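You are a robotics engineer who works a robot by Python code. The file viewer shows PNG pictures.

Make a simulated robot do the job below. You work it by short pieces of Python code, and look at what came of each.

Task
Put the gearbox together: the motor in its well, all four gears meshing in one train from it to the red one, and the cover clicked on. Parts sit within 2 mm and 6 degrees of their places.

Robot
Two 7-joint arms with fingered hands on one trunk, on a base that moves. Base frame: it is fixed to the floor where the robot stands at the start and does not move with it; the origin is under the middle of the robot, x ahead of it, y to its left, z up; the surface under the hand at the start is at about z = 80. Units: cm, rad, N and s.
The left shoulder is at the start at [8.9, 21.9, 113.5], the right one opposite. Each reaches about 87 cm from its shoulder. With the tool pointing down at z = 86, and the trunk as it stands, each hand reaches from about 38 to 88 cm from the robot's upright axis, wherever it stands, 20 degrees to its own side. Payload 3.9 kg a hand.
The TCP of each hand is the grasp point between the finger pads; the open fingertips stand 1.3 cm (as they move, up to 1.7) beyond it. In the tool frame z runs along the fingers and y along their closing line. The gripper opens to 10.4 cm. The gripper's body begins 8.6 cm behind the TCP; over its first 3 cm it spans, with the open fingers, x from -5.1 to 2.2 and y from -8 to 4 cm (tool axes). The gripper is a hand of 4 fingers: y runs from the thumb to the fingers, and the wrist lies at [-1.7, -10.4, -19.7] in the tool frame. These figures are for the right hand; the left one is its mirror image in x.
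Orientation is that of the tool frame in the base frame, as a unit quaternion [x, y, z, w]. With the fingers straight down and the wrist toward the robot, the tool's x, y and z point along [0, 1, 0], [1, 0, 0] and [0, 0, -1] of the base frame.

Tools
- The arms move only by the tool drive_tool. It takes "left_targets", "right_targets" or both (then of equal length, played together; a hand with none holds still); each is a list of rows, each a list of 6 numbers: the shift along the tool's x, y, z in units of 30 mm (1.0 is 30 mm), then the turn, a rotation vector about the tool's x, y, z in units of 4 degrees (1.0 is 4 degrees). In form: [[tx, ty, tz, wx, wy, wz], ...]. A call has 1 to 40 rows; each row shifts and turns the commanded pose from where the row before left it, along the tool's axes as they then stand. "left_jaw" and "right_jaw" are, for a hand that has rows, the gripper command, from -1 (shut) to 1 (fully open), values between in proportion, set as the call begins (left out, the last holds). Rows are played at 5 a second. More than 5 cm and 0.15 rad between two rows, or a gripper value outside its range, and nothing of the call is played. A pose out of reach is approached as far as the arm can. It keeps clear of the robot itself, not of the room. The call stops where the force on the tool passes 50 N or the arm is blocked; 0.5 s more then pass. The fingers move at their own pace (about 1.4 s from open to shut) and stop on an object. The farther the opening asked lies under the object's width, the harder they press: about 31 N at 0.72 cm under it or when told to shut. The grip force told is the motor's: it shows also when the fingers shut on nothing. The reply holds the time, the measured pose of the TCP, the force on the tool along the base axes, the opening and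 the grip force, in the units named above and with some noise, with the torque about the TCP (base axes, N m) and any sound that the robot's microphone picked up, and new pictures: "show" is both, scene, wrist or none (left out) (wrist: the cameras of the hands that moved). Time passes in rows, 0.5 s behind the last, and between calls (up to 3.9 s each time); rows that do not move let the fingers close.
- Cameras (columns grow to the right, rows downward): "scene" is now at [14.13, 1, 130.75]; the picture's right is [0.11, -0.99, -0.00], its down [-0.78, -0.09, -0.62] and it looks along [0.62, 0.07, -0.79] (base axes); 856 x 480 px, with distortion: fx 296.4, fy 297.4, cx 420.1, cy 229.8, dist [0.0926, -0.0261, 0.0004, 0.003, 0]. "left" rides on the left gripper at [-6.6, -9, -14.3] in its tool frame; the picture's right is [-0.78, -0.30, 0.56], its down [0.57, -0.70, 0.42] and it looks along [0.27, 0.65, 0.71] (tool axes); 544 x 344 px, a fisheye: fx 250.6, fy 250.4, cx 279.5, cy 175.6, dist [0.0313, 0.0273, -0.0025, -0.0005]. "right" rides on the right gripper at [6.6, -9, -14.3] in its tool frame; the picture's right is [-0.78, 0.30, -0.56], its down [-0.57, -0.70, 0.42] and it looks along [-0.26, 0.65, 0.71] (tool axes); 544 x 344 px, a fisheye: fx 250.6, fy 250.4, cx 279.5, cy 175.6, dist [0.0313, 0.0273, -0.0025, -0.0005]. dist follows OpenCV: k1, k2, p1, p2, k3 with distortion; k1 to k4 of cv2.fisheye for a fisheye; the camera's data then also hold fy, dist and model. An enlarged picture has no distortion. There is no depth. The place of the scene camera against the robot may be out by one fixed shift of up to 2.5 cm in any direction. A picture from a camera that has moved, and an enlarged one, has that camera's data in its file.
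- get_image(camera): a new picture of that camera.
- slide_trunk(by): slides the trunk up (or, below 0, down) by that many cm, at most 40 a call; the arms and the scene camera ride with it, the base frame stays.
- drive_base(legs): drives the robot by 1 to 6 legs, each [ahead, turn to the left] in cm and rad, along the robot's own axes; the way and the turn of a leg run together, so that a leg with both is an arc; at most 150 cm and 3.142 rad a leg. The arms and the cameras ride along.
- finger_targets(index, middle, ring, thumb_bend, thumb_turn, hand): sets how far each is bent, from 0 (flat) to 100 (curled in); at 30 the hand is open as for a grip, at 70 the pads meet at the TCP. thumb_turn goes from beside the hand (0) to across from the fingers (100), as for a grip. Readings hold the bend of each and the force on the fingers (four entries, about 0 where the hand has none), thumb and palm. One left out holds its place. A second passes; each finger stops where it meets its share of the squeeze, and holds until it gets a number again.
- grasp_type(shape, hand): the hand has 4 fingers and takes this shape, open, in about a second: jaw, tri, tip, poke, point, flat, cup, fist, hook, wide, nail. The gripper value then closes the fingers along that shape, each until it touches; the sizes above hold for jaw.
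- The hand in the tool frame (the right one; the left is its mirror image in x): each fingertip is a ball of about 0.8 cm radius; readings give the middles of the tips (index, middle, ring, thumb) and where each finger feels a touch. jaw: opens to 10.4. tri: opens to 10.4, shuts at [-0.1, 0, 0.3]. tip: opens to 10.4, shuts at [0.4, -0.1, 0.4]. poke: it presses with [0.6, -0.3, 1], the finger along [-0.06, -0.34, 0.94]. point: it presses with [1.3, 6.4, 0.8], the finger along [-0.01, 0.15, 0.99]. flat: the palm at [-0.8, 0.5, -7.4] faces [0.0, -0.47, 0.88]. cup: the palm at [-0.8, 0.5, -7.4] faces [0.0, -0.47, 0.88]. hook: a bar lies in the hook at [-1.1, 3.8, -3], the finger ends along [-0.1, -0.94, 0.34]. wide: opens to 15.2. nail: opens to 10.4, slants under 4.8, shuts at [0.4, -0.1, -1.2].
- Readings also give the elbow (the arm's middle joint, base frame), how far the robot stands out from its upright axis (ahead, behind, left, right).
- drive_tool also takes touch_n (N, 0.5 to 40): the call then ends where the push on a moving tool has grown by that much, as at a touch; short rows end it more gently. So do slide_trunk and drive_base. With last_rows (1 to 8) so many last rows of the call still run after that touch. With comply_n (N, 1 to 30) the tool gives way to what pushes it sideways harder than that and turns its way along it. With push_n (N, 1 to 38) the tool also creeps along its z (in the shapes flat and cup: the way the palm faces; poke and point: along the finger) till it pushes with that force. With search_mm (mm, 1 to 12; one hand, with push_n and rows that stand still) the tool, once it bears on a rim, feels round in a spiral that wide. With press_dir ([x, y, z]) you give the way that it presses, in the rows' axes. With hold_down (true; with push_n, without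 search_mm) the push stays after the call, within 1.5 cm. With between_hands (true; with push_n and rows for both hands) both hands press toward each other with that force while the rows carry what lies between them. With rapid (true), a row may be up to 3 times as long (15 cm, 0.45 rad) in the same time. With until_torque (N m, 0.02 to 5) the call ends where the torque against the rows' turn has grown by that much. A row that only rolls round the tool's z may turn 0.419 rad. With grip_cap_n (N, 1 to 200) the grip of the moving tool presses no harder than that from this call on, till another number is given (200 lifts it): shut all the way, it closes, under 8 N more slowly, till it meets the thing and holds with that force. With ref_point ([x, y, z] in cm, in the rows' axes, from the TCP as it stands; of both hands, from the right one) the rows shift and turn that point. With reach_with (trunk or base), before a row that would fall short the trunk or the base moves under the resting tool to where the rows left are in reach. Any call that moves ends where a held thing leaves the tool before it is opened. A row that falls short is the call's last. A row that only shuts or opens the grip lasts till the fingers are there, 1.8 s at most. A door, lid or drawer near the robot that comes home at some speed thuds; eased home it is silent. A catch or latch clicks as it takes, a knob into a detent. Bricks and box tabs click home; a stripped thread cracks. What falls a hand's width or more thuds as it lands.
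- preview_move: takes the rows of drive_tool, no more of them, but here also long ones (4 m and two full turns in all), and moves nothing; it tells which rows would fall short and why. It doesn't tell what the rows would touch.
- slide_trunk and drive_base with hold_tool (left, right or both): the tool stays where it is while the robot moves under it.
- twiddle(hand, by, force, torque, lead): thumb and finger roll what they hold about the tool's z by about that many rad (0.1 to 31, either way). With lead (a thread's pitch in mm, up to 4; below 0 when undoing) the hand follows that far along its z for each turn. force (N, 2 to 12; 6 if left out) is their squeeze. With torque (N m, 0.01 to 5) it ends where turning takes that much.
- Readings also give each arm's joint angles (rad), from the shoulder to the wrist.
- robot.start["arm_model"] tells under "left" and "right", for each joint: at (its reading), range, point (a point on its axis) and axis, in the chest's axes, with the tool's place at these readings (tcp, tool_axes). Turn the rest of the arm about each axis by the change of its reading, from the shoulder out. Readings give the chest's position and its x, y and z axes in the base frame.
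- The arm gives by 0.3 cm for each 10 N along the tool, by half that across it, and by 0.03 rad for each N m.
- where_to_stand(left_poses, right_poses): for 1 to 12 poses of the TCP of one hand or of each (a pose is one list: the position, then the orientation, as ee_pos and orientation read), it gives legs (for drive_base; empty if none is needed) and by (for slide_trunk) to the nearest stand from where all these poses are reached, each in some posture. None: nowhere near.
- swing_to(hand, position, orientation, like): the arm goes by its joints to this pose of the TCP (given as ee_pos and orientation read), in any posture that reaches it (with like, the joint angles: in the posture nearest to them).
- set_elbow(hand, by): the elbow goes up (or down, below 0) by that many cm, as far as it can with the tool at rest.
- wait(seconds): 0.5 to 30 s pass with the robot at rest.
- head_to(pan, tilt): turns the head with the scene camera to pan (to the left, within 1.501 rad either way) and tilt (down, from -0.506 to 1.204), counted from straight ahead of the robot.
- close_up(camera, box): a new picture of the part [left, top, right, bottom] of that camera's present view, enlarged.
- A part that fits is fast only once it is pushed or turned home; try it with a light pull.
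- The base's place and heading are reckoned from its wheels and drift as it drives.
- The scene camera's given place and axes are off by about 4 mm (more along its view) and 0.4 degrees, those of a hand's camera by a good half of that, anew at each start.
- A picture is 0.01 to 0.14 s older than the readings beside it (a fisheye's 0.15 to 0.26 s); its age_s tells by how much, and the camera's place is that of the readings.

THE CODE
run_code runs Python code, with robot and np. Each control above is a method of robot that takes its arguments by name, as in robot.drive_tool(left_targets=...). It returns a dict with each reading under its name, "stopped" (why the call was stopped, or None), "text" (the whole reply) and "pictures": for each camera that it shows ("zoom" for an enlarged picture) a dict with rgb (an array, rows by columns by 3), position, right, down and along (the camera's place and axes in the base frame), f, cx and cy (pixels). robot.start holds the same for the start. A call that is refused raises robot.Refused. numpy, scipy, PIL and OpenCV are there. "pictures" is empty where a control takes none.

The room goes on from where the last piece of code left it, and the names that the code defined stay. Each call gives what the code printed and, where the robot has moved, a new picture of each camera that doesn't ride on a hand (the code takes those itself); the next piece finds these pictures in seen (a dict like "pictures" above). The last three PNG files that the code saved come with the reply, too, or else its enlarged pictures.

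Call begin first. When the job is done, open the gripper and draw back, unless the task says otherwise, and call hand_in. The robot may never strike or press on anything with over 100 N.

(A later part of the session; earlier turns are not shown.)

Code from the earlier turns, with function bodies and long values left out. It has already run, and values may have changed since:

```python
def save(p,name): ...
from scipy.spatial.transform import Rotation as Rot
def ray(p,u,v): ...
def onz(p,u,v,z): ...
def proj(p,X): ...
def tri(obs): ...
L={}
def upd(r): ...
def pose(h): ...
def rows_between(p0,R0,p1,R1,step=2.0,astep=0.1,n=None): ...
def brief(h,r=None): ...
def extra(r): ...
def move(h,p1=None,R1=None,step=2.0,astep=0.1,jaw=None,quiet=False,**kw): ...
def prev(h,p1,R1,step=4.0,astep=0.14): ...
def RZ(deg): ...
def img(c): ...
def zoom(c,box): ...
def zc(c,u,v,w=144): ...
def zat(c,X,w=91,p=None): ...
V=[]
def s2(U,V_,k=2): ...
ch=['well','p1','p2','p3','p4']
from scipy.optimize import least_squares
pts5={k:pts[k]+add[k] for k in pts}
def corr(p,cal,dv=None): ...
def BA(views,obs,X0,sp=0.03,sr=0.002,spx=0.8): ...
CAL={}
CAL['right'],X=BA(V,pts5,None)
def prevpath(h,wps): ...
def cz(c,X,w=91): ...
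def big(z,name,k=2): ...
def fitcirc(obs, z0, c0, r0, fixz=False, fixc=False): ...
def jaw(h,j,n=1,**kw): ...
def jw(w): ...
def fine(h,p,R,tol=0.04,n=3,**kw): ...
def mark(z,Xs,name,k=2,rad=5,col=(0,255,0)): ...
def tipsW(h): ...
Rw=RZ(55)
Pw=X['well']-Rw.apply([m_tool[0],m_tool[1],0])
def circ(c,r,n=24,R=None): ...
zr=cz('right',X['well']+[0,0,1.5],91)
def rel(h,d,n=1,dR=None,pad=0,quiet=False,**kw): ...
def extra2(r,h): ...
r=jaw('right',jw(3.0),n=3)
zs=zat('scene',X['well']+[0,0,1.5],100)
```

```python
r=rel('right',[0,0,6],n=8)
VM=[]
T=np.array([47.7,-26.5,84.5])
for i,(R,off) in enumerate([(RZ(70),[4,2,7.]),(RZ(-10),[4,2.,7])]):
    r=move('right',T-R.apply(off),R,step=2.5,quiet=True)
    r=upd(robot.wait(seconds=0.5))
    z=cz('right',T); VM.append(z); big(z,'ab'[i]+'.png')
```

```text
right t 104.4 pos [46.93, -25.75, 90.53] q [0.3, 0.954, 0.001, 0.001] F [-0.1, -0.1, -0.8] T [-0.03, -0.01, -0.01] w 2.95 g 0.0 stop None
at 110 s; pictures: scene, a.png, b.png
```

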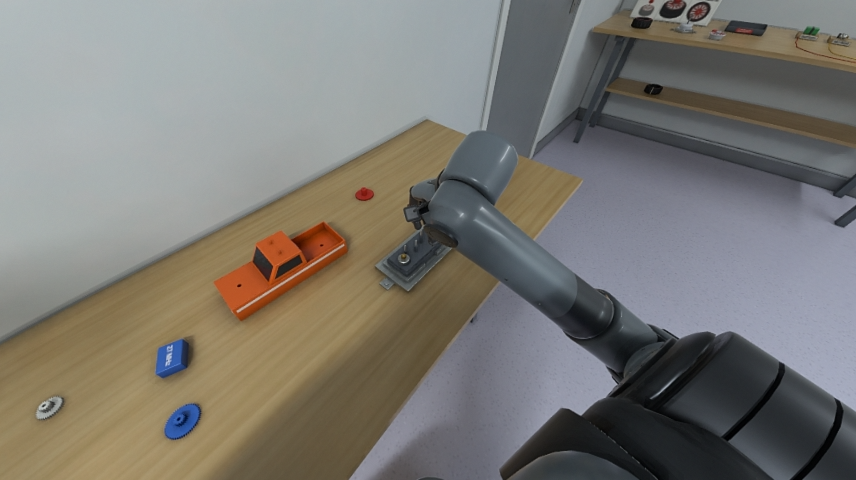

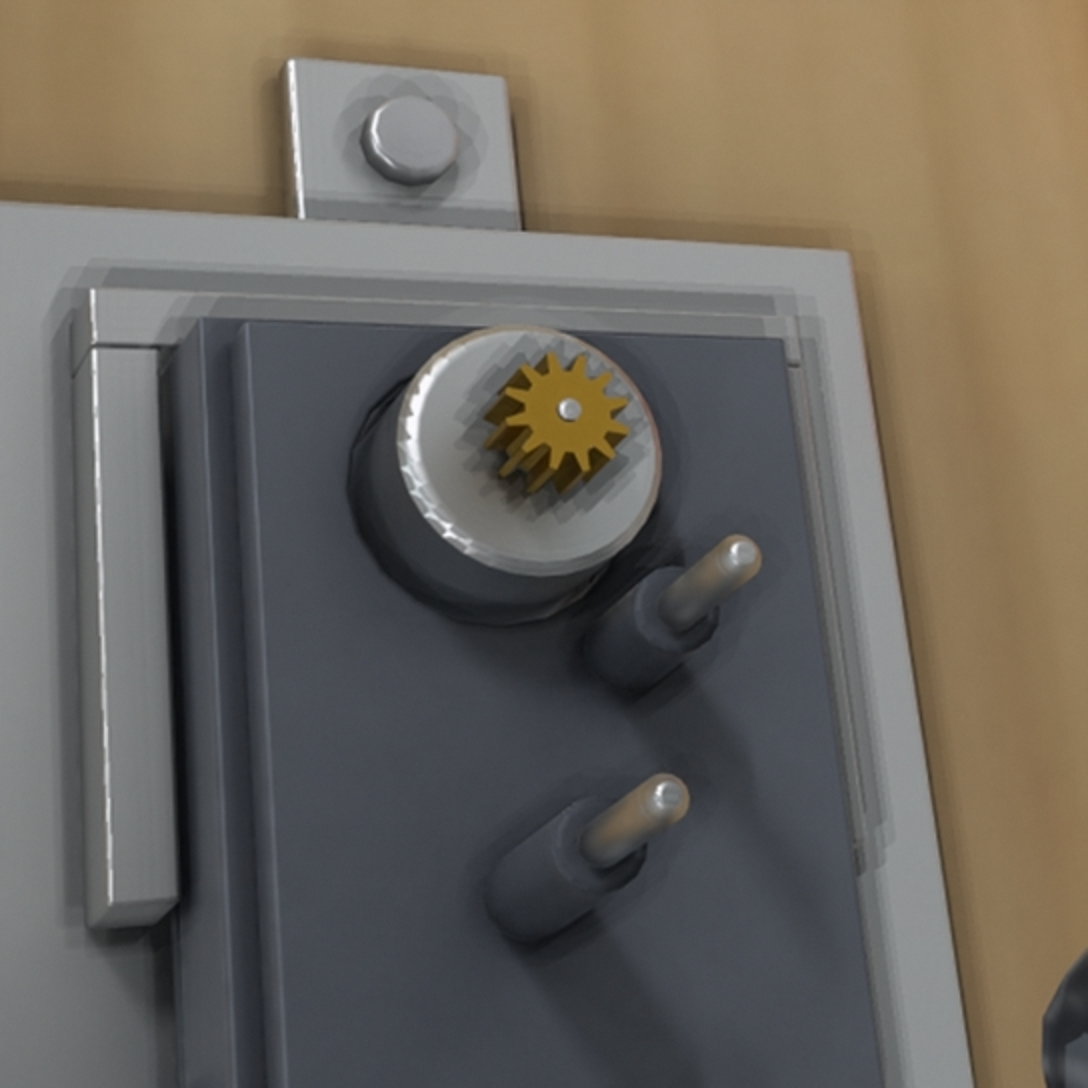

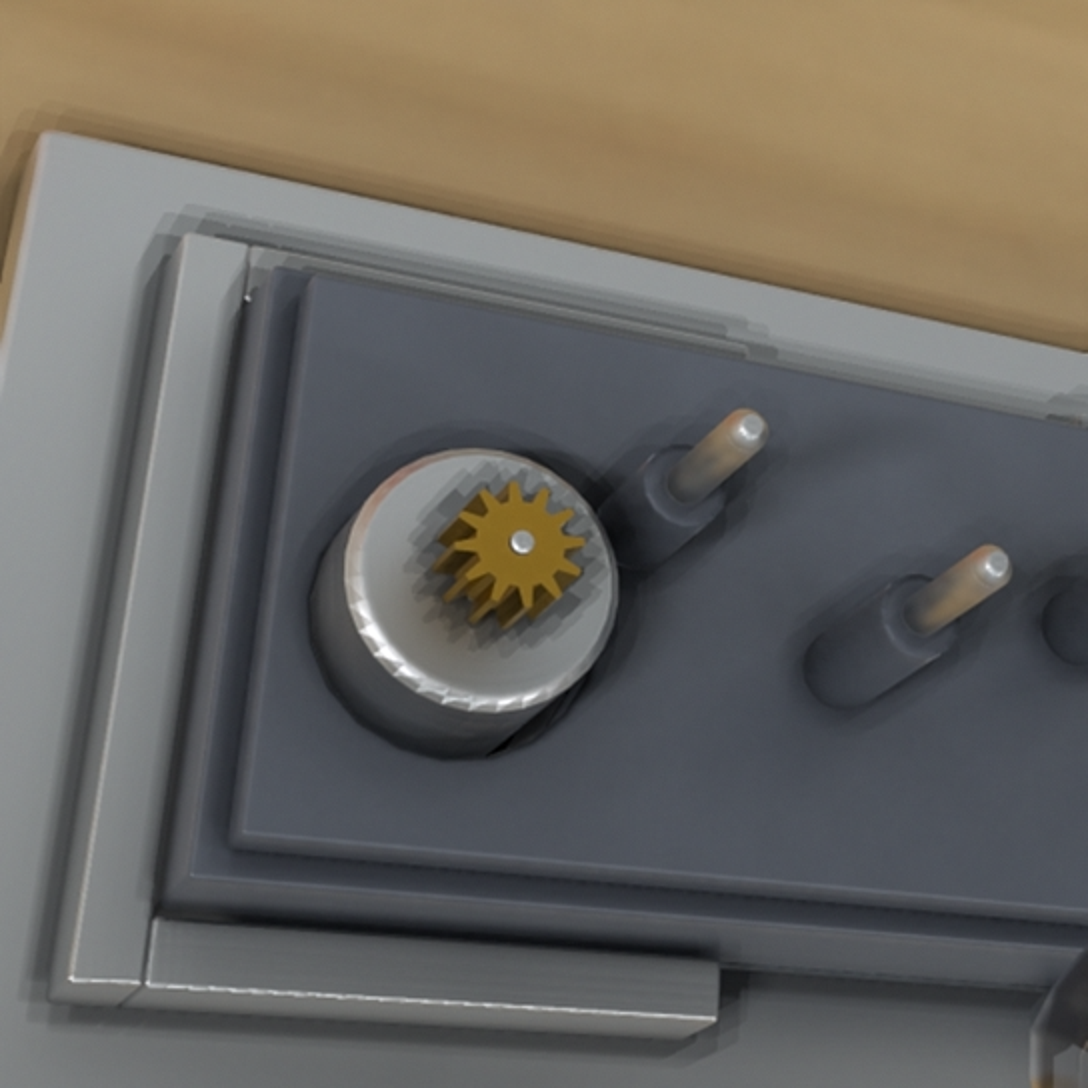

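```python
for k,a,b in [('shaft',(569,409),(521,542)),('mtop',(529,450),(482,580)),('p1',(740,555),(746,429)),('c1',(678,610),(686,487)),('p2',(665,797),(991,567)),('c2',(603,846),(920,617)),('dNL',(246,323),(240,836)),('dFL',(783,339),(312,276))]:
    print(k,*tri([(VM[0],*s2(*a)),(VM[1],*s2(*b))]))
```

```text
shaft [ 47.046 -25.742  84.995] [0.03718268871350894, 0.03718268871352105]
mtop [ 47.038 -25.743  84.001] [0.04028414091596434, 0.04028414091596384]
p1 [ 48.459 -27.035  85.795] [0.03260291206338313, 0.03260291206335933]
c1 [ 48.459 -27.058  84.386] [0.020921816891616825, 0.02092181689163484]
p2 [ 47.953 -29.366  86.286] [0.02793284443932968, 0.02793284443932179]
c2 [ 47.976 -29.382  84.85 ] [0.01650327058201748, 0.016503270582007182]
dNL [ 44.581 -24.837  83.126] [0.01886873680063793, 0.018868736800642494]
dFL [ 49.53  -23.475  83.129] [0.022481723724087247, 0.022481723724117088]
at 110 s; pictures: none, as the robot has not moved
```

```python
r=move('right',[47,-26,93],RZ(55),quiet=True)
r=upd(robot.grasp_type(shape='poke',hand='right')); print(L['right_fingertips'])
R=RZ(55); Pp=np.array([47.04,-25.8,85.0])-R.apply([0.6,-0.3,1.0])
r=move('right',Pp+[0,0,1.5],R,step=1)
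zs=zat('scene',X['well']+[0,0,1.5],100); save(zs,'a.png')
print(tipsW('right'))
```

```text
[[0.59, -0.58, 0.1], [-1.1, -0.29, -4.27], [-2.98, -0.64, -4.81], [1.69, 0.23, -3.41]]
right t 115.9 pos [47.87, -25.88, 87.43] q [0.3, 0.954, 0.0, 0.001] F [-0.5, 0.3, 0.7] T [0.02, 0.01, 0.0] w 0.01 g 0.1 stop None
  > right joints allow a turn about the tool's z of: [1.745, -3.142]
[[ 46.775 -26.348  87.518]
 [ 48.547 -26.904  91.992]
 [ 49.846 -28.202  92.905]
 [ 46.346 -25.063  91.027]]
at 116 s; pictures: scene, a.png
```

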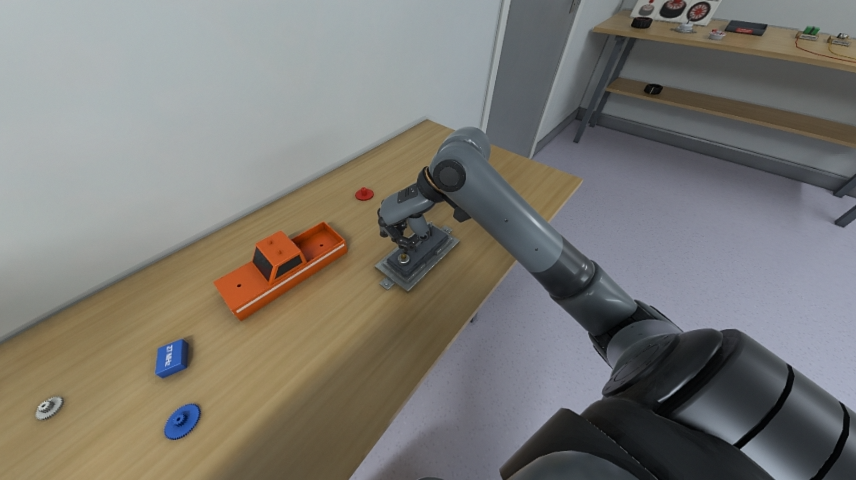

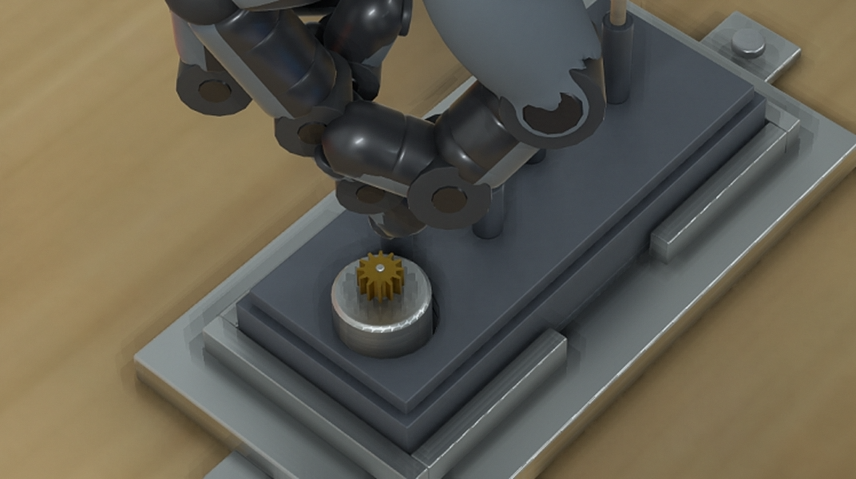

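```python
r=rel('right',[0.2,0.45,-0.6],n=3)
r=rel('right',[0,0,-1.6],n=16,touch_n=7)
print(L['right_fingertips'])
zs=zat('scene',X['well']+[0,0,1.5],100); save(zs,'a.png')
r=rel('right',[0,0,4],n=5)
zs=zat('scene',X['well']+[0,0,1.5],100); save(zs,'b.png')
```

```text
right t 117.0 pos [48.05, -25.53, 86.83] q [0.3, 0.954, 0.0, 0.001] F [-0.3, 0.0, -0.4] T [0.01, -0.03, -0.01] w 0.01 g 0.2 stop None
right t 120.4 pos [47.99, -25.62, 85.82] q [0.3, 0.954, 0.0, 0.001] F [0.0, -0.7, 1.5] T [-0.01, 0.03, -0.02] w 0.01 g 0.1 stop stopped in row 15 (right hand): the force on the tool changed by as much as was asked; the commanded pose now lies on the row's line, as far along as the tool got
  > right_touch: [[0.62, -0.53, 0.76], -, -, -]
[[0.63, -0.74, -0.01], [-1.15, -0.45, -4.56], [-2.96, -0.77, -5.47], [1.71, -0.2, -3.6]]
right t 121.8 pos [48.06, -25.56, 89.75] q [0.3, 0.954, 0.0, 0.001] F [0.4, -0.5, -0.6] T [0.0, 0.01, 0.0] w 0.01 g 0.0 stop None
at 122 s; pictures: scene, a.png, b.png
```

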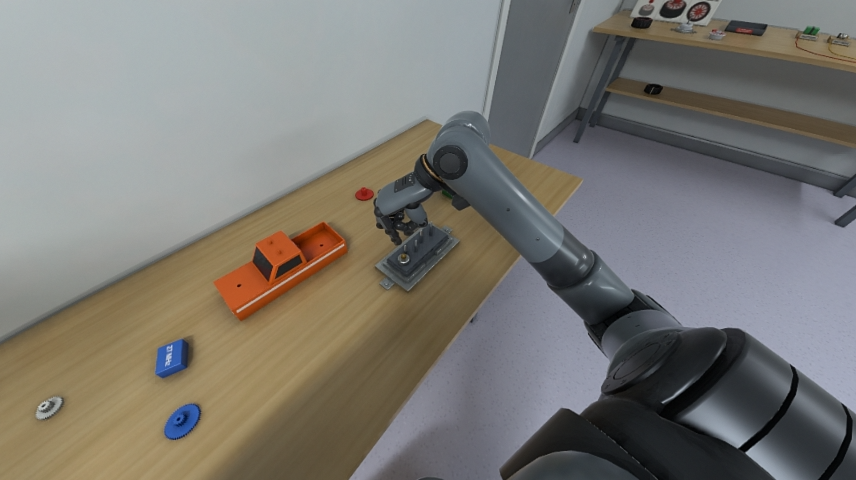

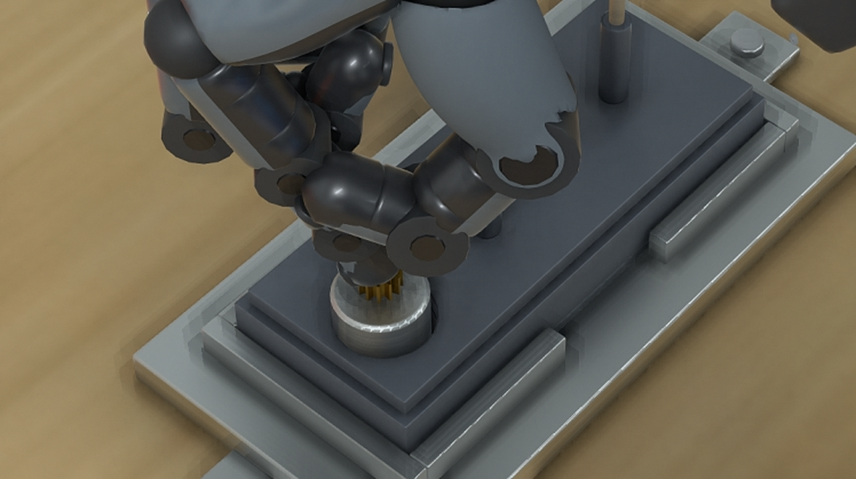

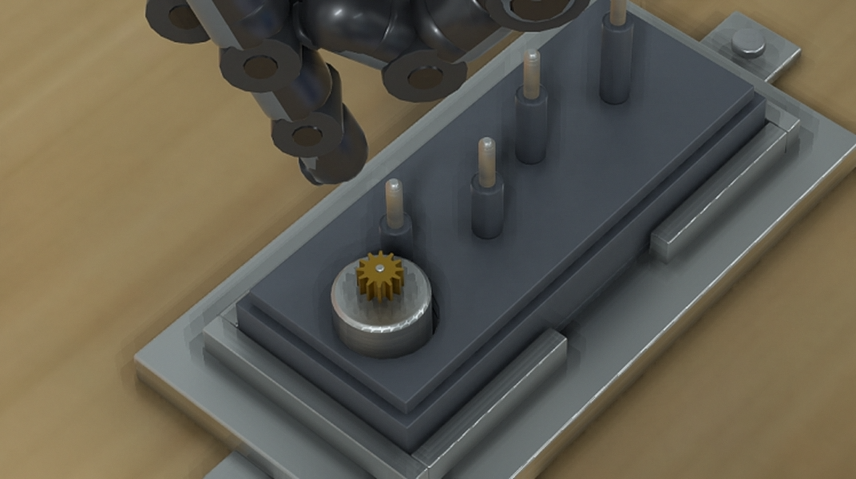

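```python
r=move('right',[50,-56,100],RZ(10),step=3,quiet=True)
r=upd(robot.grasp_type(shape='tip',hand='left'))
r=move('left',[55,10,104],RZ(-15),step=3)
VL=[]
GB=np.array([48.3,-29,85.])
for i,R in enumerate([RZ(-15),RZ(-75)]):
    P=GB-R.apply([-6,1.5,8.0]); print(P)
    r=move('left',P,R,step=2.5); print(L['left_joint angles'],L['left_elbow'])
    r=upd(robot.wait(seconds=0.5))
    z=zat('left',GB,150); VL.append(z); big(z,'abc'[i]+'.png')
```

```text
left t 129.3 pos [55.18, 9.93, 103.9] q [0.794, 0.608, -0.002, -0.003] F [1.6, -0.6, 0.1] T [-0.02, 0.02, 0.02] w 9.82 g 0.0 stop None
  > left joints allow a turn about the tool's z of: [1.047, -0.349]
[ 48.404 -22.816  93.   ]
left t 130.2 pos [54.37, 6.31, 102.71] q [0.795, 0.607, -0.001, 0.0] F [0.1, -0.7, 0.6] T [-0.01, 0.0, 0.01] w 9.82 g 0.0 stop None
  > left hand out of reach, approached as far as the arm can: row 2 (row 2: joint 1, 2 at its end (1 is at the shoulder); short by 0.6 cm and 0.0 rad)
  > left joints allow a turn about the tool's z of: [0.698, 0.0]
[-1.148, 2.562, 1.398, 2.087, 1.382, -0.962, 1.176] [24.29, 39.02, 126.95]
[ 53.707 -25.998  93.   ]
left t 131.0 pos [54.34, 6.29, 102.67] q [0.794, 0.608, -0.001, 0.0] F [0.9, 0.3, -0.8] T [0.0, 0.02, -0.02] w 9.82 g 0.0 stop None
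  > left hand out of reach, approached as far as the arm can: row 1 (row 1: joint 1, 2 at its end (1 is at the shoulder); short by 2.4 cm and 0.07 rad)
  > left joints allow a turn about the tool's z of: [0.698, 0.0]
[-1.147, 2.56, 1.396, 2.087, 1.384, -0.958, 1.175] [24.29, 39.02, 126.95]
at 132 s; pictures: scene, a.png, b.png
```

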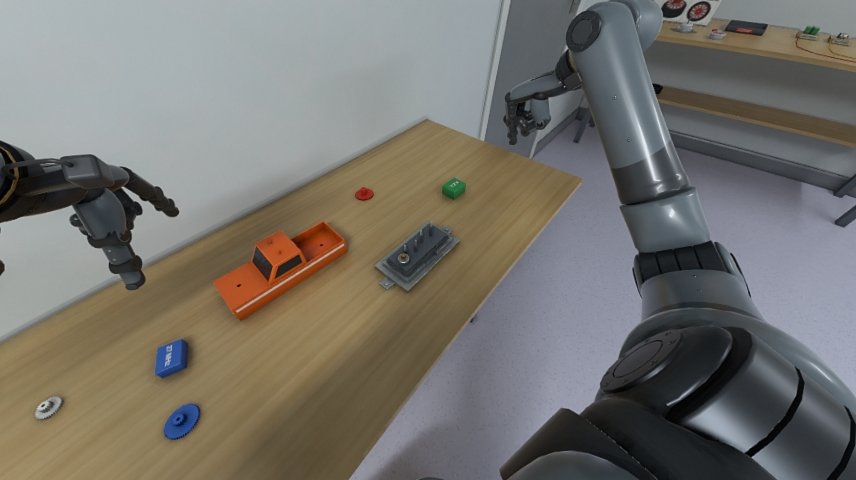

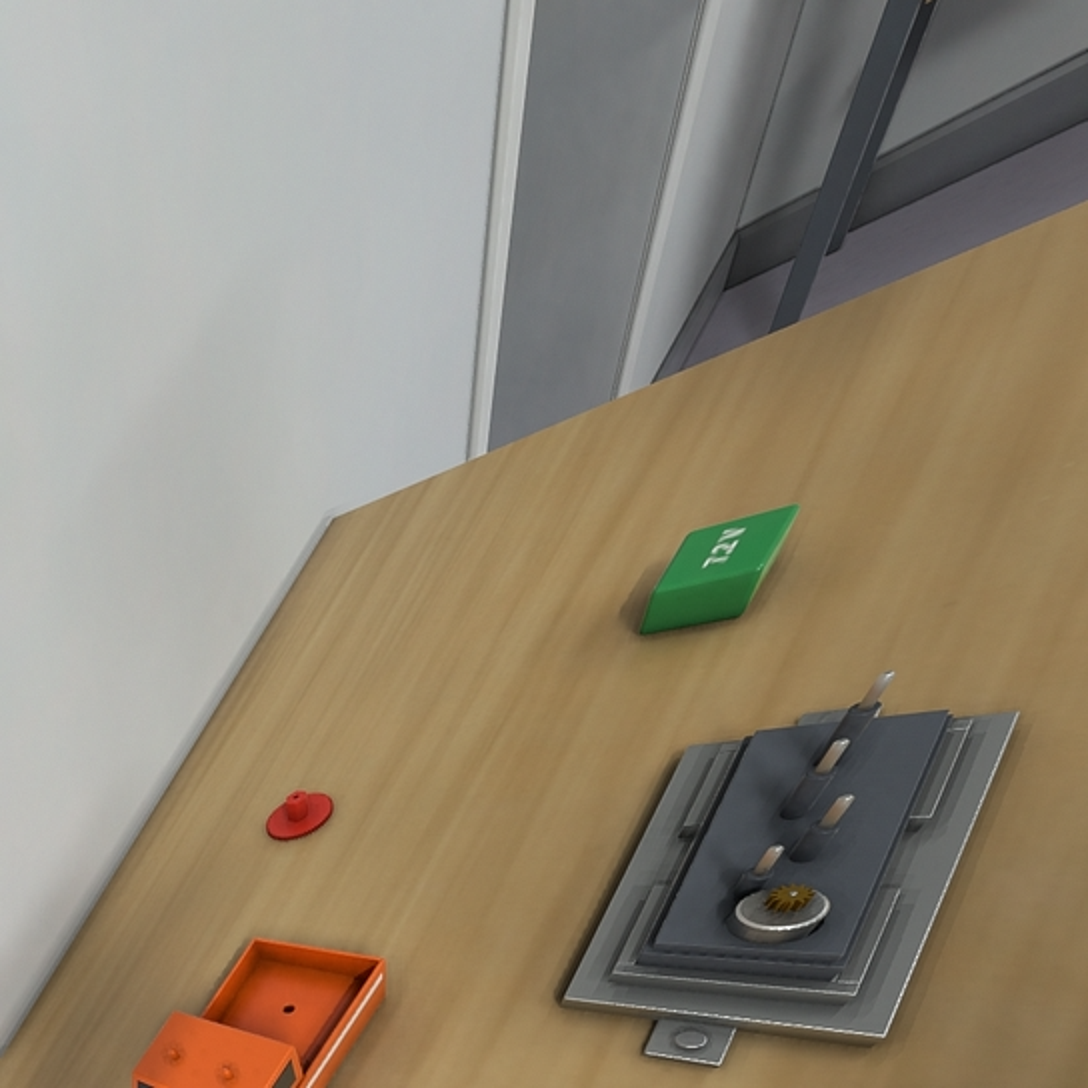

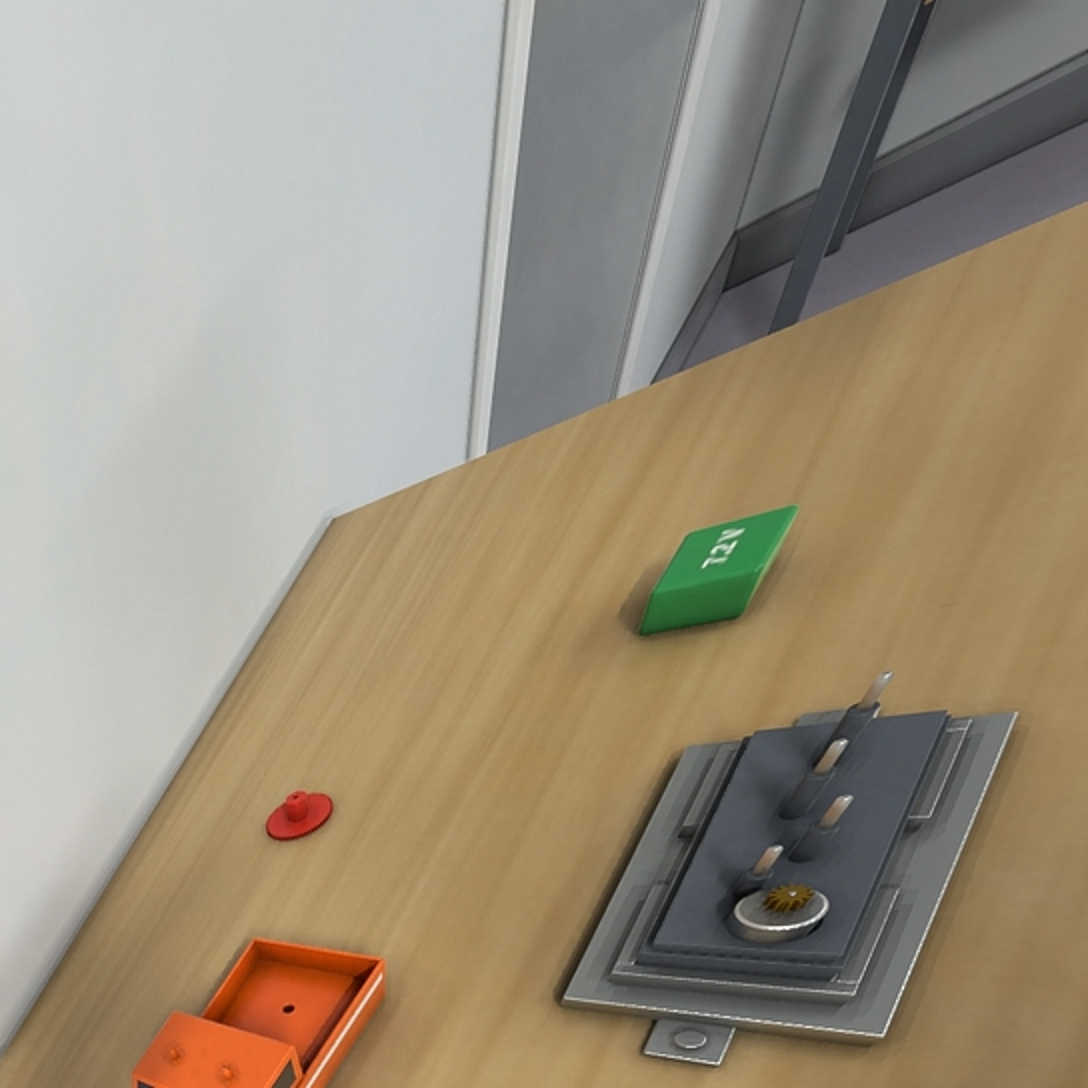

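```python
AM=robot.start['arm_model']
def fk(h,q):
    m=AM[h];R=np.eye(3);t=np.zeros(3);pts=[]
    for i in range(7):
        a=np.array(m['axis'][i]);a/=np.linalg.norm(a);p=np.array(m['point'][i])
        pts.append(R@p+t)
        Ri=Rot.from_rotvec(a*(q[i]-m['at'][i])).as_matrix()
        t=R@(p-Ri@p)+t;R=R@Ri
    c=np.array(L['chest position'])
    return R@np.array(m['tcp'])+t+c,Rot.from_matrix(R@np.array(m['tool_axes']).T),np.array(pts)+c
p,R,pp=fk('left',L['left_joint angles']);print(p,R.as_quat(),pp[3],L['left_ee_pos'],L['left_orientation'],L['left_elbow'])
def ik(h,P,R,q0,w=0.02,ez=None):
    rg=np.array(AM[h]['range']);lo,hi=rg[:,0]+0.02,rg[:,1]-0.02
    def f(q):
        p,Rr,pp=fk(h,q)
        r=np.r_[p-P,(R.inv()*Rr).as_rotvec()*20,w*(q-q0)]
        return r if ez is None else np.r_[r,0.1*(pp[3][2]-ez)]
    s=least_squares(f,np.clip(q0,lo+.01,hi-.01),bounds=(lo,hi))
    p,Rr,pp=fk(h,s.x)
    return s.x,np.linalg.norm(s.fun[:6]),np.minimum(s.x-rg[:,0],rg[:,1]-s.x).min(),pp[3]
q0=np.array([1.196,0.6,-0.492,1.843,0.787,-1.979,0.934])
for yaw in [-20,-50,-80]:
    for ez in [98,104,110,116]:
        q,e,mg,el=ik('left',np.array([49,-30,87.]),RZ(yaw),q0,ez=ez);print(yaw,ez,q,round(e,2),round(mg,2),el)
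```

```text
[ 54.222   6.355 102.655] [ 0.794  0.607 -0.002  0.   ] [ 24.088  39.069 126.887] [54.34, 6.29, 102.68] [0.794, 0.608, -0.001, 0.0] [24.29, 39.02, 126.95]
-20 98 [ 1.04  -0.311 -1.021  1.192  0.207 -1.481  1.064] 0.0 0.09 [28.65   7.057 98.003]
-20 104 [ 1.319 -0.125 -1.277  1.281  0.585 -1.392  1.323] 0.0 0.28 [ 33.496   9.542 103.999]
-20 110 [ 1.549 -0.04  -1.473  1.328  0.838 -1.258  1.492] 0.0 0.36 [ 35.241   9.857 109.997]
-20 116 [ 1.782 -0.012 -1.666  1.359  1.063 -1.089  1.626] 0.0 0.39 [ 35.004   8.781 115.995]
-50 98 [ 1.046 -0.171 -0.997  1.312  0.502 -1.272  0.559] 0.0 0.23 [30.82  10.523 98.002]
-50 104 [ 1.293  0.002 -1.244  1.37   0.772 -1.117  0.787] 0.0 0.4 [ 34.945  13.031 103.999]
-50 110 [ 1.513  0.085 -1.452  1.402  0.961 -0.95   0.948] 0.0 0.49 [ 36.565  13.408 109.997]
-50 116 [ 1.737  0.111 -1.661  1.422  1.129 -0.762  1.087] 0.0 0.51 [ 36.452  12.303 115.995]
-80 98 [ 1.023 -0.255 -0.763  1.191  0.747 -1.282 -0.181] 0.0 0.15 [29.85   8.819 98.004]
-80 104 [ 1.282 -0.011 -1.11   1.257  1.138 -1.036  0.024] 0.0 0.39 [ 34.87   12.815 103.998]
-80 110 [ 1.503  0.086 -1.359  1.282  1.403 -0.826  0.109] 0.0 0.49 [ 36.589  13.488 109.996]
-80 116 [ 1.731  0.11  -1.597  1.285  1.695 -0.62   0.116] 0.0 0.51 [ 36.436  12.255 115.993]
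at 132 s; pictures: none, as the robot has not moved
```

```python
q,e,mg,el=ik('left',np.array([56,0,104.]),RZ(-30),np.array([1.293,0.3,-1.0,1.6,0.77,-1.3,0.79]),ez=108);print(q,e,mg,el)
r=upd(robot.swing_to(hand='left',position=[56,0,104],orientation=[float(x) for x in RZ(-30).as_quat()],like=[float(x) for x in q]))
brief('left');print(L['left_joint angles'],L['left_elbow'])
def jinfo(h): print('   q',L[h+'_joint angles'],'elbow',L[h+'_elbow'])
VL=[]
for i,R in enumerate([RZ(-25),RZ(-80)]):
    P=GB-R.apply([-6,1.5,8.0]); print(P)
    r=move('left',P,R,step=2.5); jinfo('left')
    r=upd(robot.wait(seconds=0.5))
    z=zat('left',GB,150); VL.append(z); big(z,'abc'[i]+'.png')
```

```text
[ 1.155  0.764 -0.766  2.021  1.038 -1.522  0.784] 1.702023740480886e-05 0.4848835139643226 [ 34.163  35.126 108.   ]
left t 136.2 pos [56.04, -0.09, 103.91] q [0.866, 0.5, -0.001, 0.0] F [0.0, -0.3, -0.1] T [-0.03, 0.05, 0.01] w 9.82 g 0.0 stop None
[1.134, 0.744, -0.749, 2.023, 1.018, -1.539, 0.775] [34.3, 34.62, 107.75]
[ 49.476 -22.928  93.   ]
left t 139.0 pos [49.47, -22.83, 93.03] q [0.844, 0.536, 0.002, -0.002] F [-0.3, 0.0, 0.3] T [0.01, 0.0, 0.03] w 9.82 g 0.1 stop None
  > left joints allow a turn about the tool's z of: [2.094, -1.047]
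   q [1.293, 0.147, -1.18, 1.651, 0.661, -1.494, 1.218] elbow [36.21, 17.14, 105.39]
[ 53.948 -26.481  93.   ]
left t 142.0 pos [53.93, -26.61, 93.06] q [0.996, 0.087, 0.002, 0.001] F [1.1, 0.3, -0.1] T [-0.02, -0.01, 0.0] w 9.82 g 0.1 stop None
  > left joints allow a turn about the tool's z of: [0.524, -1.571]
   q [1.388, 0.086, -1.028, 1.223, 1.302, -1.098, -0.087] elbow [36.54, 14.68, 108.1]
at 143 s; pictures: scene, a.png, b.png
```

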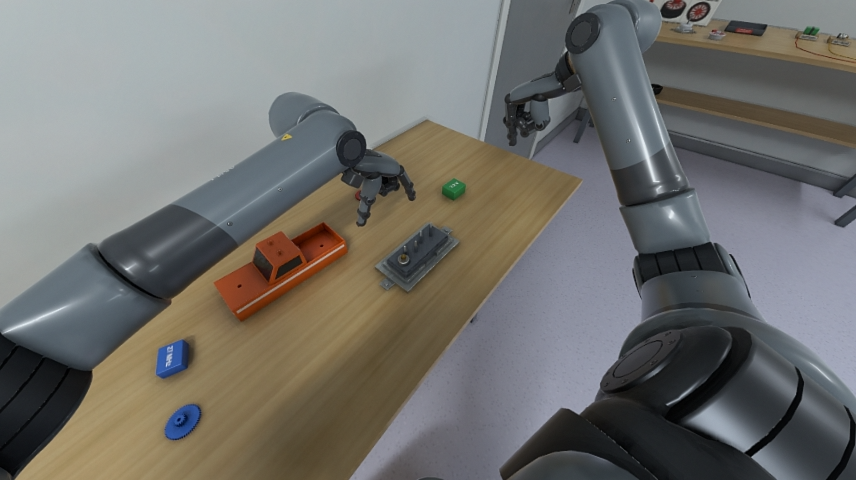

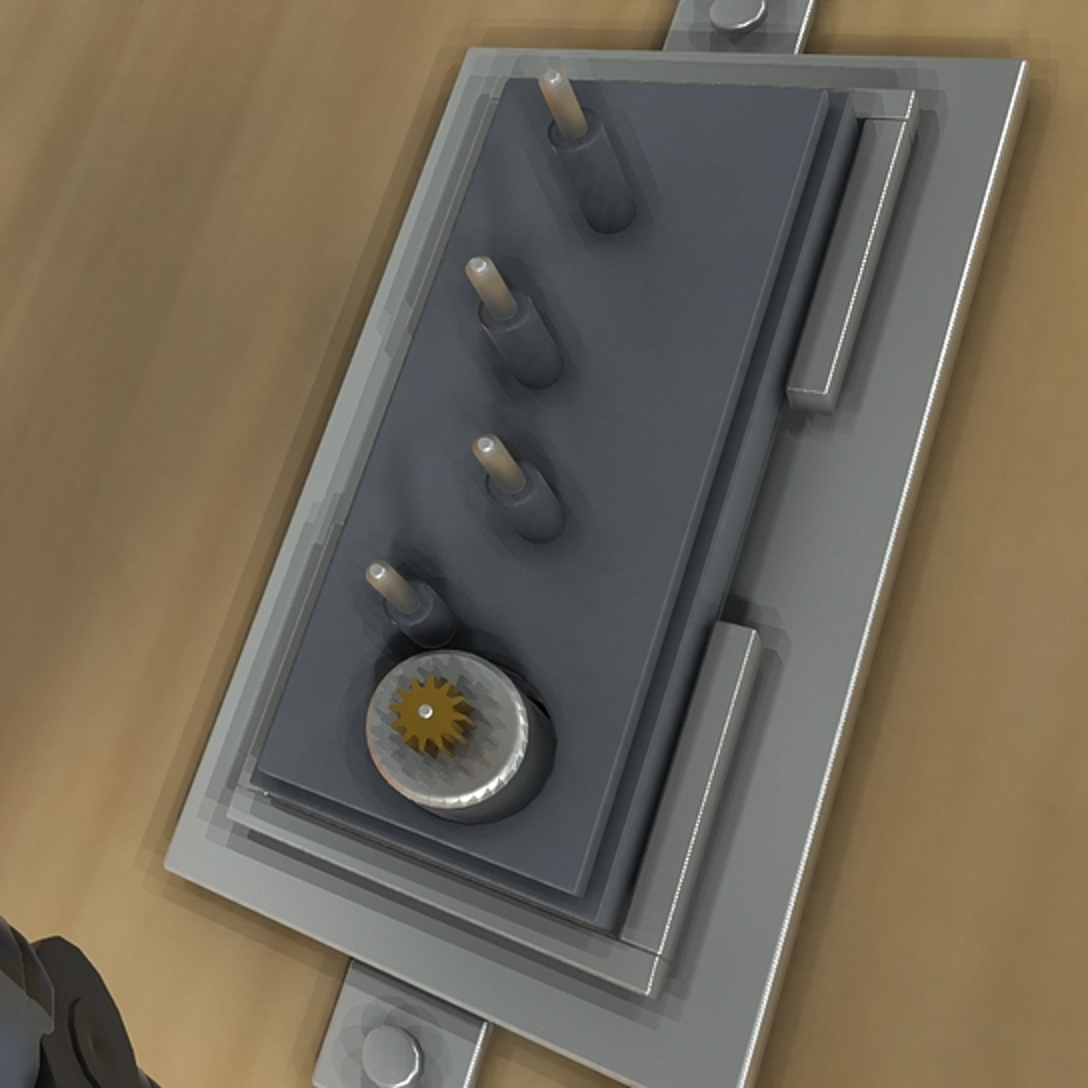

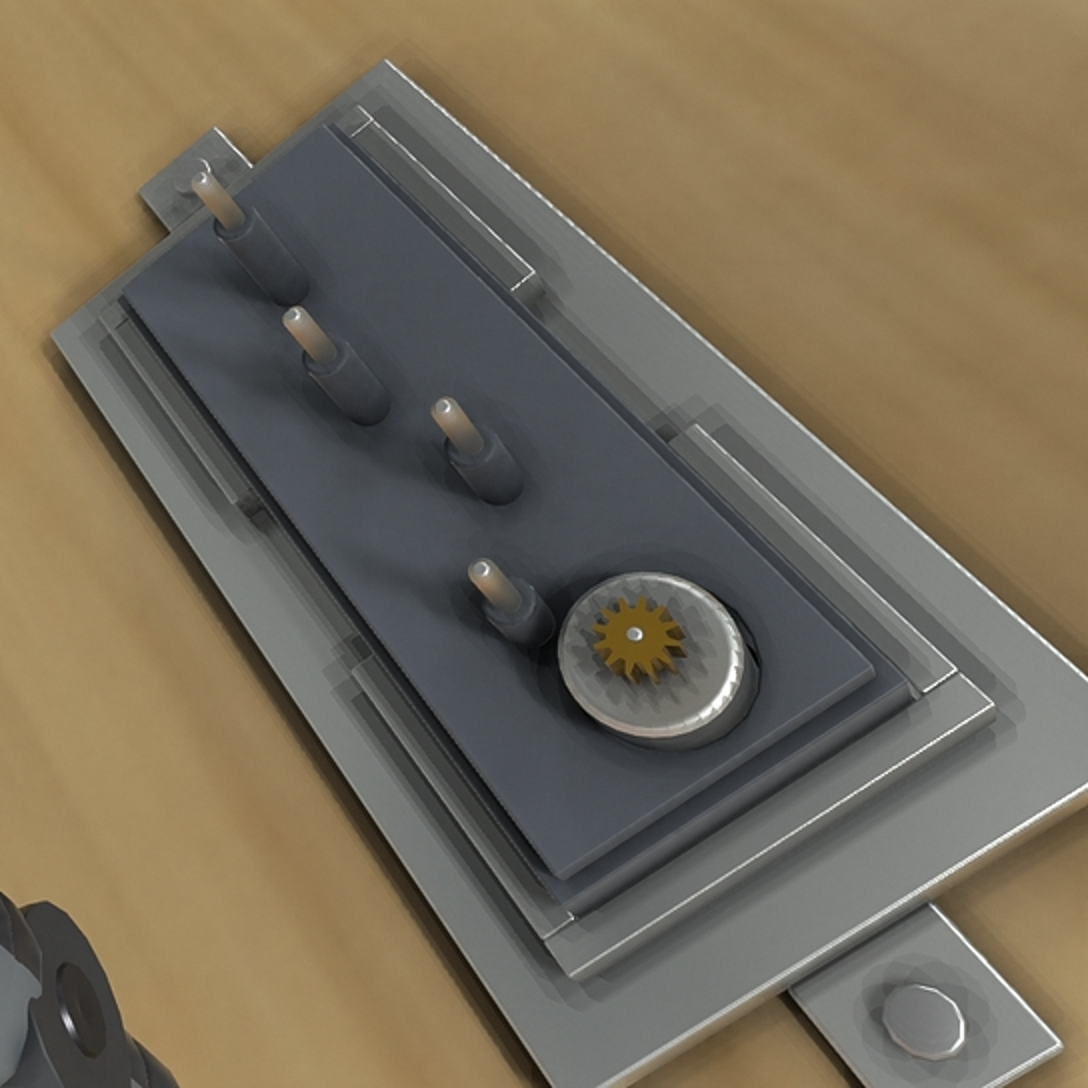

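```python
obsL=dict(p1=[(379,575),(483,572)],p2=[(487,448),(445,410)],p3=[(480,269),(296,319)],p4=[(553,81),(204,183)],dNL=[(578,893),(873,670)],dFL=[(260,769),(561,878)],dNR=[(824,91),(330,124)],dFR=[(505,80),(123,293)],plateNR=[(1025,62),(387,61)],plateFL=[(165,865),None])
def fitcal(views,obs,X,sg=0.08):
    n=len(views)
    def f(x):
        cal=x[:6];dv=x[6:6+6*n].reshape(n,6);g=x[6+6*n:]
        res=[cal[:3]/0.25,cal[3:]/0.005,(dv[:,:3]/0.04).ravel(),(dv[:,3:]/0.002).ravel(),g/sg]
        vs=[corr(v,cal,d) for v,d in zip(views,dv)]
        for k in obs:
            for i,uv in enumerate(obs[k]):
                if uv: res.append((proj(vs[i],X[k]+g)[0]-s2(*uv))/1.2)
        return np.concatenate(res)
    s=least_squares(f,np.zeros(9+6*n),loss='soft_l1',x_scale='jac')
    print('cal',s.x[:3],np.degrees(s.x[3:6]),'g',s.x[-3:],'rms',np.sqrt(np.mean(s.fun[9+6*n:]**2))*1.2); print(s.x[6:-3].reshape(n,6))
    return s.x[:6]
CAL['left']=fitcal(VL,obsL,X)
for k in obsL:
    if obsL[k][1]: print(k,*tri([(corr(VL[i],CAL['left']),*s2(*obsL[k][i])) for i in range(2)]),X[k])
```

```text
cal [0.349 0.277 0.752] [-0.149 -0.203  0.205] g [-0.11  -0.083  0.042] rms 1.0348870607609024
[[ 0.025 -0.009 -0.004  0.    -0.002 -0.001]
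 [-0.005  0.028 -0.006  0.001  0.     0.001]]
p1 [ 48.356 -27.246  85.839] [0.06554201977676226, 0.0655420197767642] [ 48.506 -27.162  85.741]
p2 [ 47.862 -29.578  86.313] [0.05488474418374374, 0.0548847441837368] [ 47.995 -29.473  86.239]
p3 [ 49.295 -31.861  86.783] [0.047041592617220206, 0.04704159261721923] [ 49.435 -31.745  86.728]
p4 [ 49.784 -34.822  87.269] [0.03872591491594791, 0.0387259149159569] [ 49.928 -34.71   87.214]
dNL [ 44.525 -25.067  83.007] [0.06186630735977153, 0.061866307359768245] [ 44.617 -24.943  83.162]
dFL [ 49.441 -23.704  83.095] [0.04998244355242173, 0.049982443552440955] [ 49.602 -23.588  83.093]
dNR [ 47.904 -37.849  83.356] [0.0060757125733113225, 0.006075712573298474] [ 48.158 -37.946  83.002]
dFR [ 52.962 -36.59   83.229] [0.034067404167310675, 0.034067404167321895] [ 53.103 -36.629  83.   ]
plateNR [ 46.494 -40.715  80.74 ] [0.04536410222383729, 0.04536410222385144] [ 46.629 -40.47   80.863]
at 143 s; pictures: none, as the robot has not moved
```

```python
VMraw=[corr(v,np.zeros(6)) for v in VM]
def uncorr(p,cal):
    M2=np.array([p['right'],p['down'],p['along']]).T; M=M2@Rot.from_rotvec(cal[3:]).as_matrix().T
    q=dict(p);q['position']=np.array(p['position'])-M@cal[:3];q['right'],q['down'],q['along']=M.T;return q
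views=V+[uncorr(v,CAL['right']) for v in VM]+VL; cams=['right']*7+['left']*2
o2=dict(p1=[(740,555),(746,429)],p2=[(665,797),(991,567)],dNL=[(246,323),(240,836)],dFL=[(783,339),(312,276)],plateFL=[(850,252),(47,131)],shaft=[(569,409),(521,542)])
obsL['shaft']=[(425,711),(635,634)]
allobs={k:pts5.get(k,[None]*5)+o2.get(k,[None]*2)+obsL.get(k,[None]*2) for k in ['p1','p2','p3','p4','dNL','dFL','dNR','dFR','plate','plateFL','plateNR','well','shaft']}
allobs['dNR'][0]=None;allobs['dNR'][4]=None
def BA2(views,cams,obs,useD=True):
    keys=list(obs);n=len(views)
    def f(x):
        cal={'right':x[:6],'left':x[6:12]};dv=x[12:12+6*n].reshape(n,6);P=dict(zip(keys,x[12+6*n:].reshape(-1,3)))
        sg=np.array([.22,.22,.45,.004,.004,.004])
        res=[x[:6]/sg,x[6:12]/sg,(dv[:,:3]/0.04).ravel(),(dv[:,3:]/0.002).ravel()]
        vs=[corr(v,cal[c],d) for v,c,d in zip(views,cams,dv)]
        for k in keys:
            for i,uv in enumerate(obs[k]):
                if uv: res.append((proj(vs[i],P[k])[0]-s2(*uv))/0.8)
        if useD: res.append(np.array([np.linalg.norm((P[a]-P[b])[:2])-d for a,b,d in [('p1','p2',2.32),('p2','p3',2.64),('p3','p4',2.96)]])/0.01)
        return np.concatenate(res)
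    x0=np.r_[np.zeros(12+6*n),np.concatenate([X.get(k,[47.04,-25.8,85]) for k in keys])]
    s=least_squares(f,x0,loss='soft_l1',x_scale='jac')
    print('R',s.x[:3],np.degrees(s.x[3:6]),'L',s.x[6:9],np.degrees(s.x[9:12]),'cost',s.cost); print(s.x[12:12+6*n].reshape(n,6))
    P=dict(zip(keys,s.x[12+6*n:].reshape(-1,3)))
    for k in P: print(k,P[k])
    print([round(np.linalg.norm((P[a]-P[b])[:2]),3) for a,b in zip(ch,ch[1:])])
    return s.x[:6],s.x[6:12],P
cR,cL,X2=BA2(views,cams,allobs,False)
```

```text
R [ 0.117 -0.191 -0.733] [-0.139 -0.094  0.006] L [0.115 0.3   0.363] [-0.082 -0.202  0.115] cost 48.05118386308369
[[ 0.012 -0.023  0.011 -0.001 -0.     0.   ]
 [-0.015  0.002  0.008 -0.001  0.002  0.   ]
 [-0.007  0.022 -0.008  0.     0.     0.002]
 [ 0.015  0.035  0.014  0.002 -0.001 -0.001]
 [-0.021 -0.021  0.004 -0.001  0.002 -0.001]
 [-0.013 -0.019 -0.002 -0.     0.001 -0.   ]
 [ 0.003 -0.019 -0.022  0.    -0.001 -0.002]
 [ 0.052 -0.013 -0.008  0.    -0.002 -0.001]
 [-0.008  0.093  0.001  0.001  0.     0.001]]
p1 [ 48.471 -27.139  85.857]
p2 [ 47.957 -29.503  86.357]
p3 [ 49.416 -31.81   86.849]
p4 [ 49.918 -34.825  87.346]
dNL [ 44.531 -24.894  83.151]
dFL [ 49.566 -23.516  83.153]
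dNR [ 48.104 -38.07   83.155]
dFR [ 53.177 -36.764  83.073]
plate [ 41.875 -23.378  80.82 ]
plateFL [ 51.09  -20.878  80.825]
plateNR [ 46.556 -40.744  80.835]
well [ 46.973 -25.879  83.189]
shaft [ 47.039 -25.82   85.059]
[np.float64(1.958), np.float64(2.419), np.float64(2.731), np.float64(3.056)]
at 143 s; pictures: none, as the robot has not moved
```

```python
CAL={'right':cR,'left':cL}; Xold=X; X=dict(X2)
r=move('left',[56,0,98],RZ(-35),step=3,quiet=True); jinfo('left')
r=upd(robot.head_to(pan=0.45,tilt=0.9))
W0=np.array([55.6,30.6,81])
VW=[]
for i,R in enumerate([RZ(-35),RZ(30)]):
    P=W0-R.apply([-3,2,8.0])
    if i==0: move('left',P+[0,0,6],R,step=3,quiet=True)
    r=move('left',P,R,step=2.5); jinfo('left')
    r=upd(robot.wait(seconds=0.5))
    z=cz('left',W0); VW.append(z); big(z,'abc'[i]+'.png')
```

```text
q [1.086, 0.829, -0.88, 2.053, 1.007, -1.349, 0.728] elbow [32.96, 37.21, 107.08]
left t 150.6 pos [55.52, 34.21, 88.81] q [0.888, 0.46, -0.001, -0.004] F [0.2, -0.1, -0.2] T [0.0, 0.03, 0.0] w 9.82 g 0.0 stop None
  > left joints allow a turn about the tool's z of: [2.967, -2.793]
   q [0.393, 1.553, -0.457, 1.976, 1.607, -0.857, -0.112] elbow [14.17, 50.54, 111.42]
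left t 153.8 pos [52.51, 32.09, 89.02] q [0.496, 0.869, -0.004, 0.003] F [0.6, -0.1, 0.0] T [0.02, 0.0, -0.01] w 9.82 g 0.0 stop None
  > left joints allow a turn about the tool's z of: [4.189, -1.571]
   q [0.382, 1.447, -0.579, 2.288, 0.712, -1.4, 1.517] elbow [15.1, 50.28, 108.86]
at 154 s; pictures: scene, a.png, b.png
```

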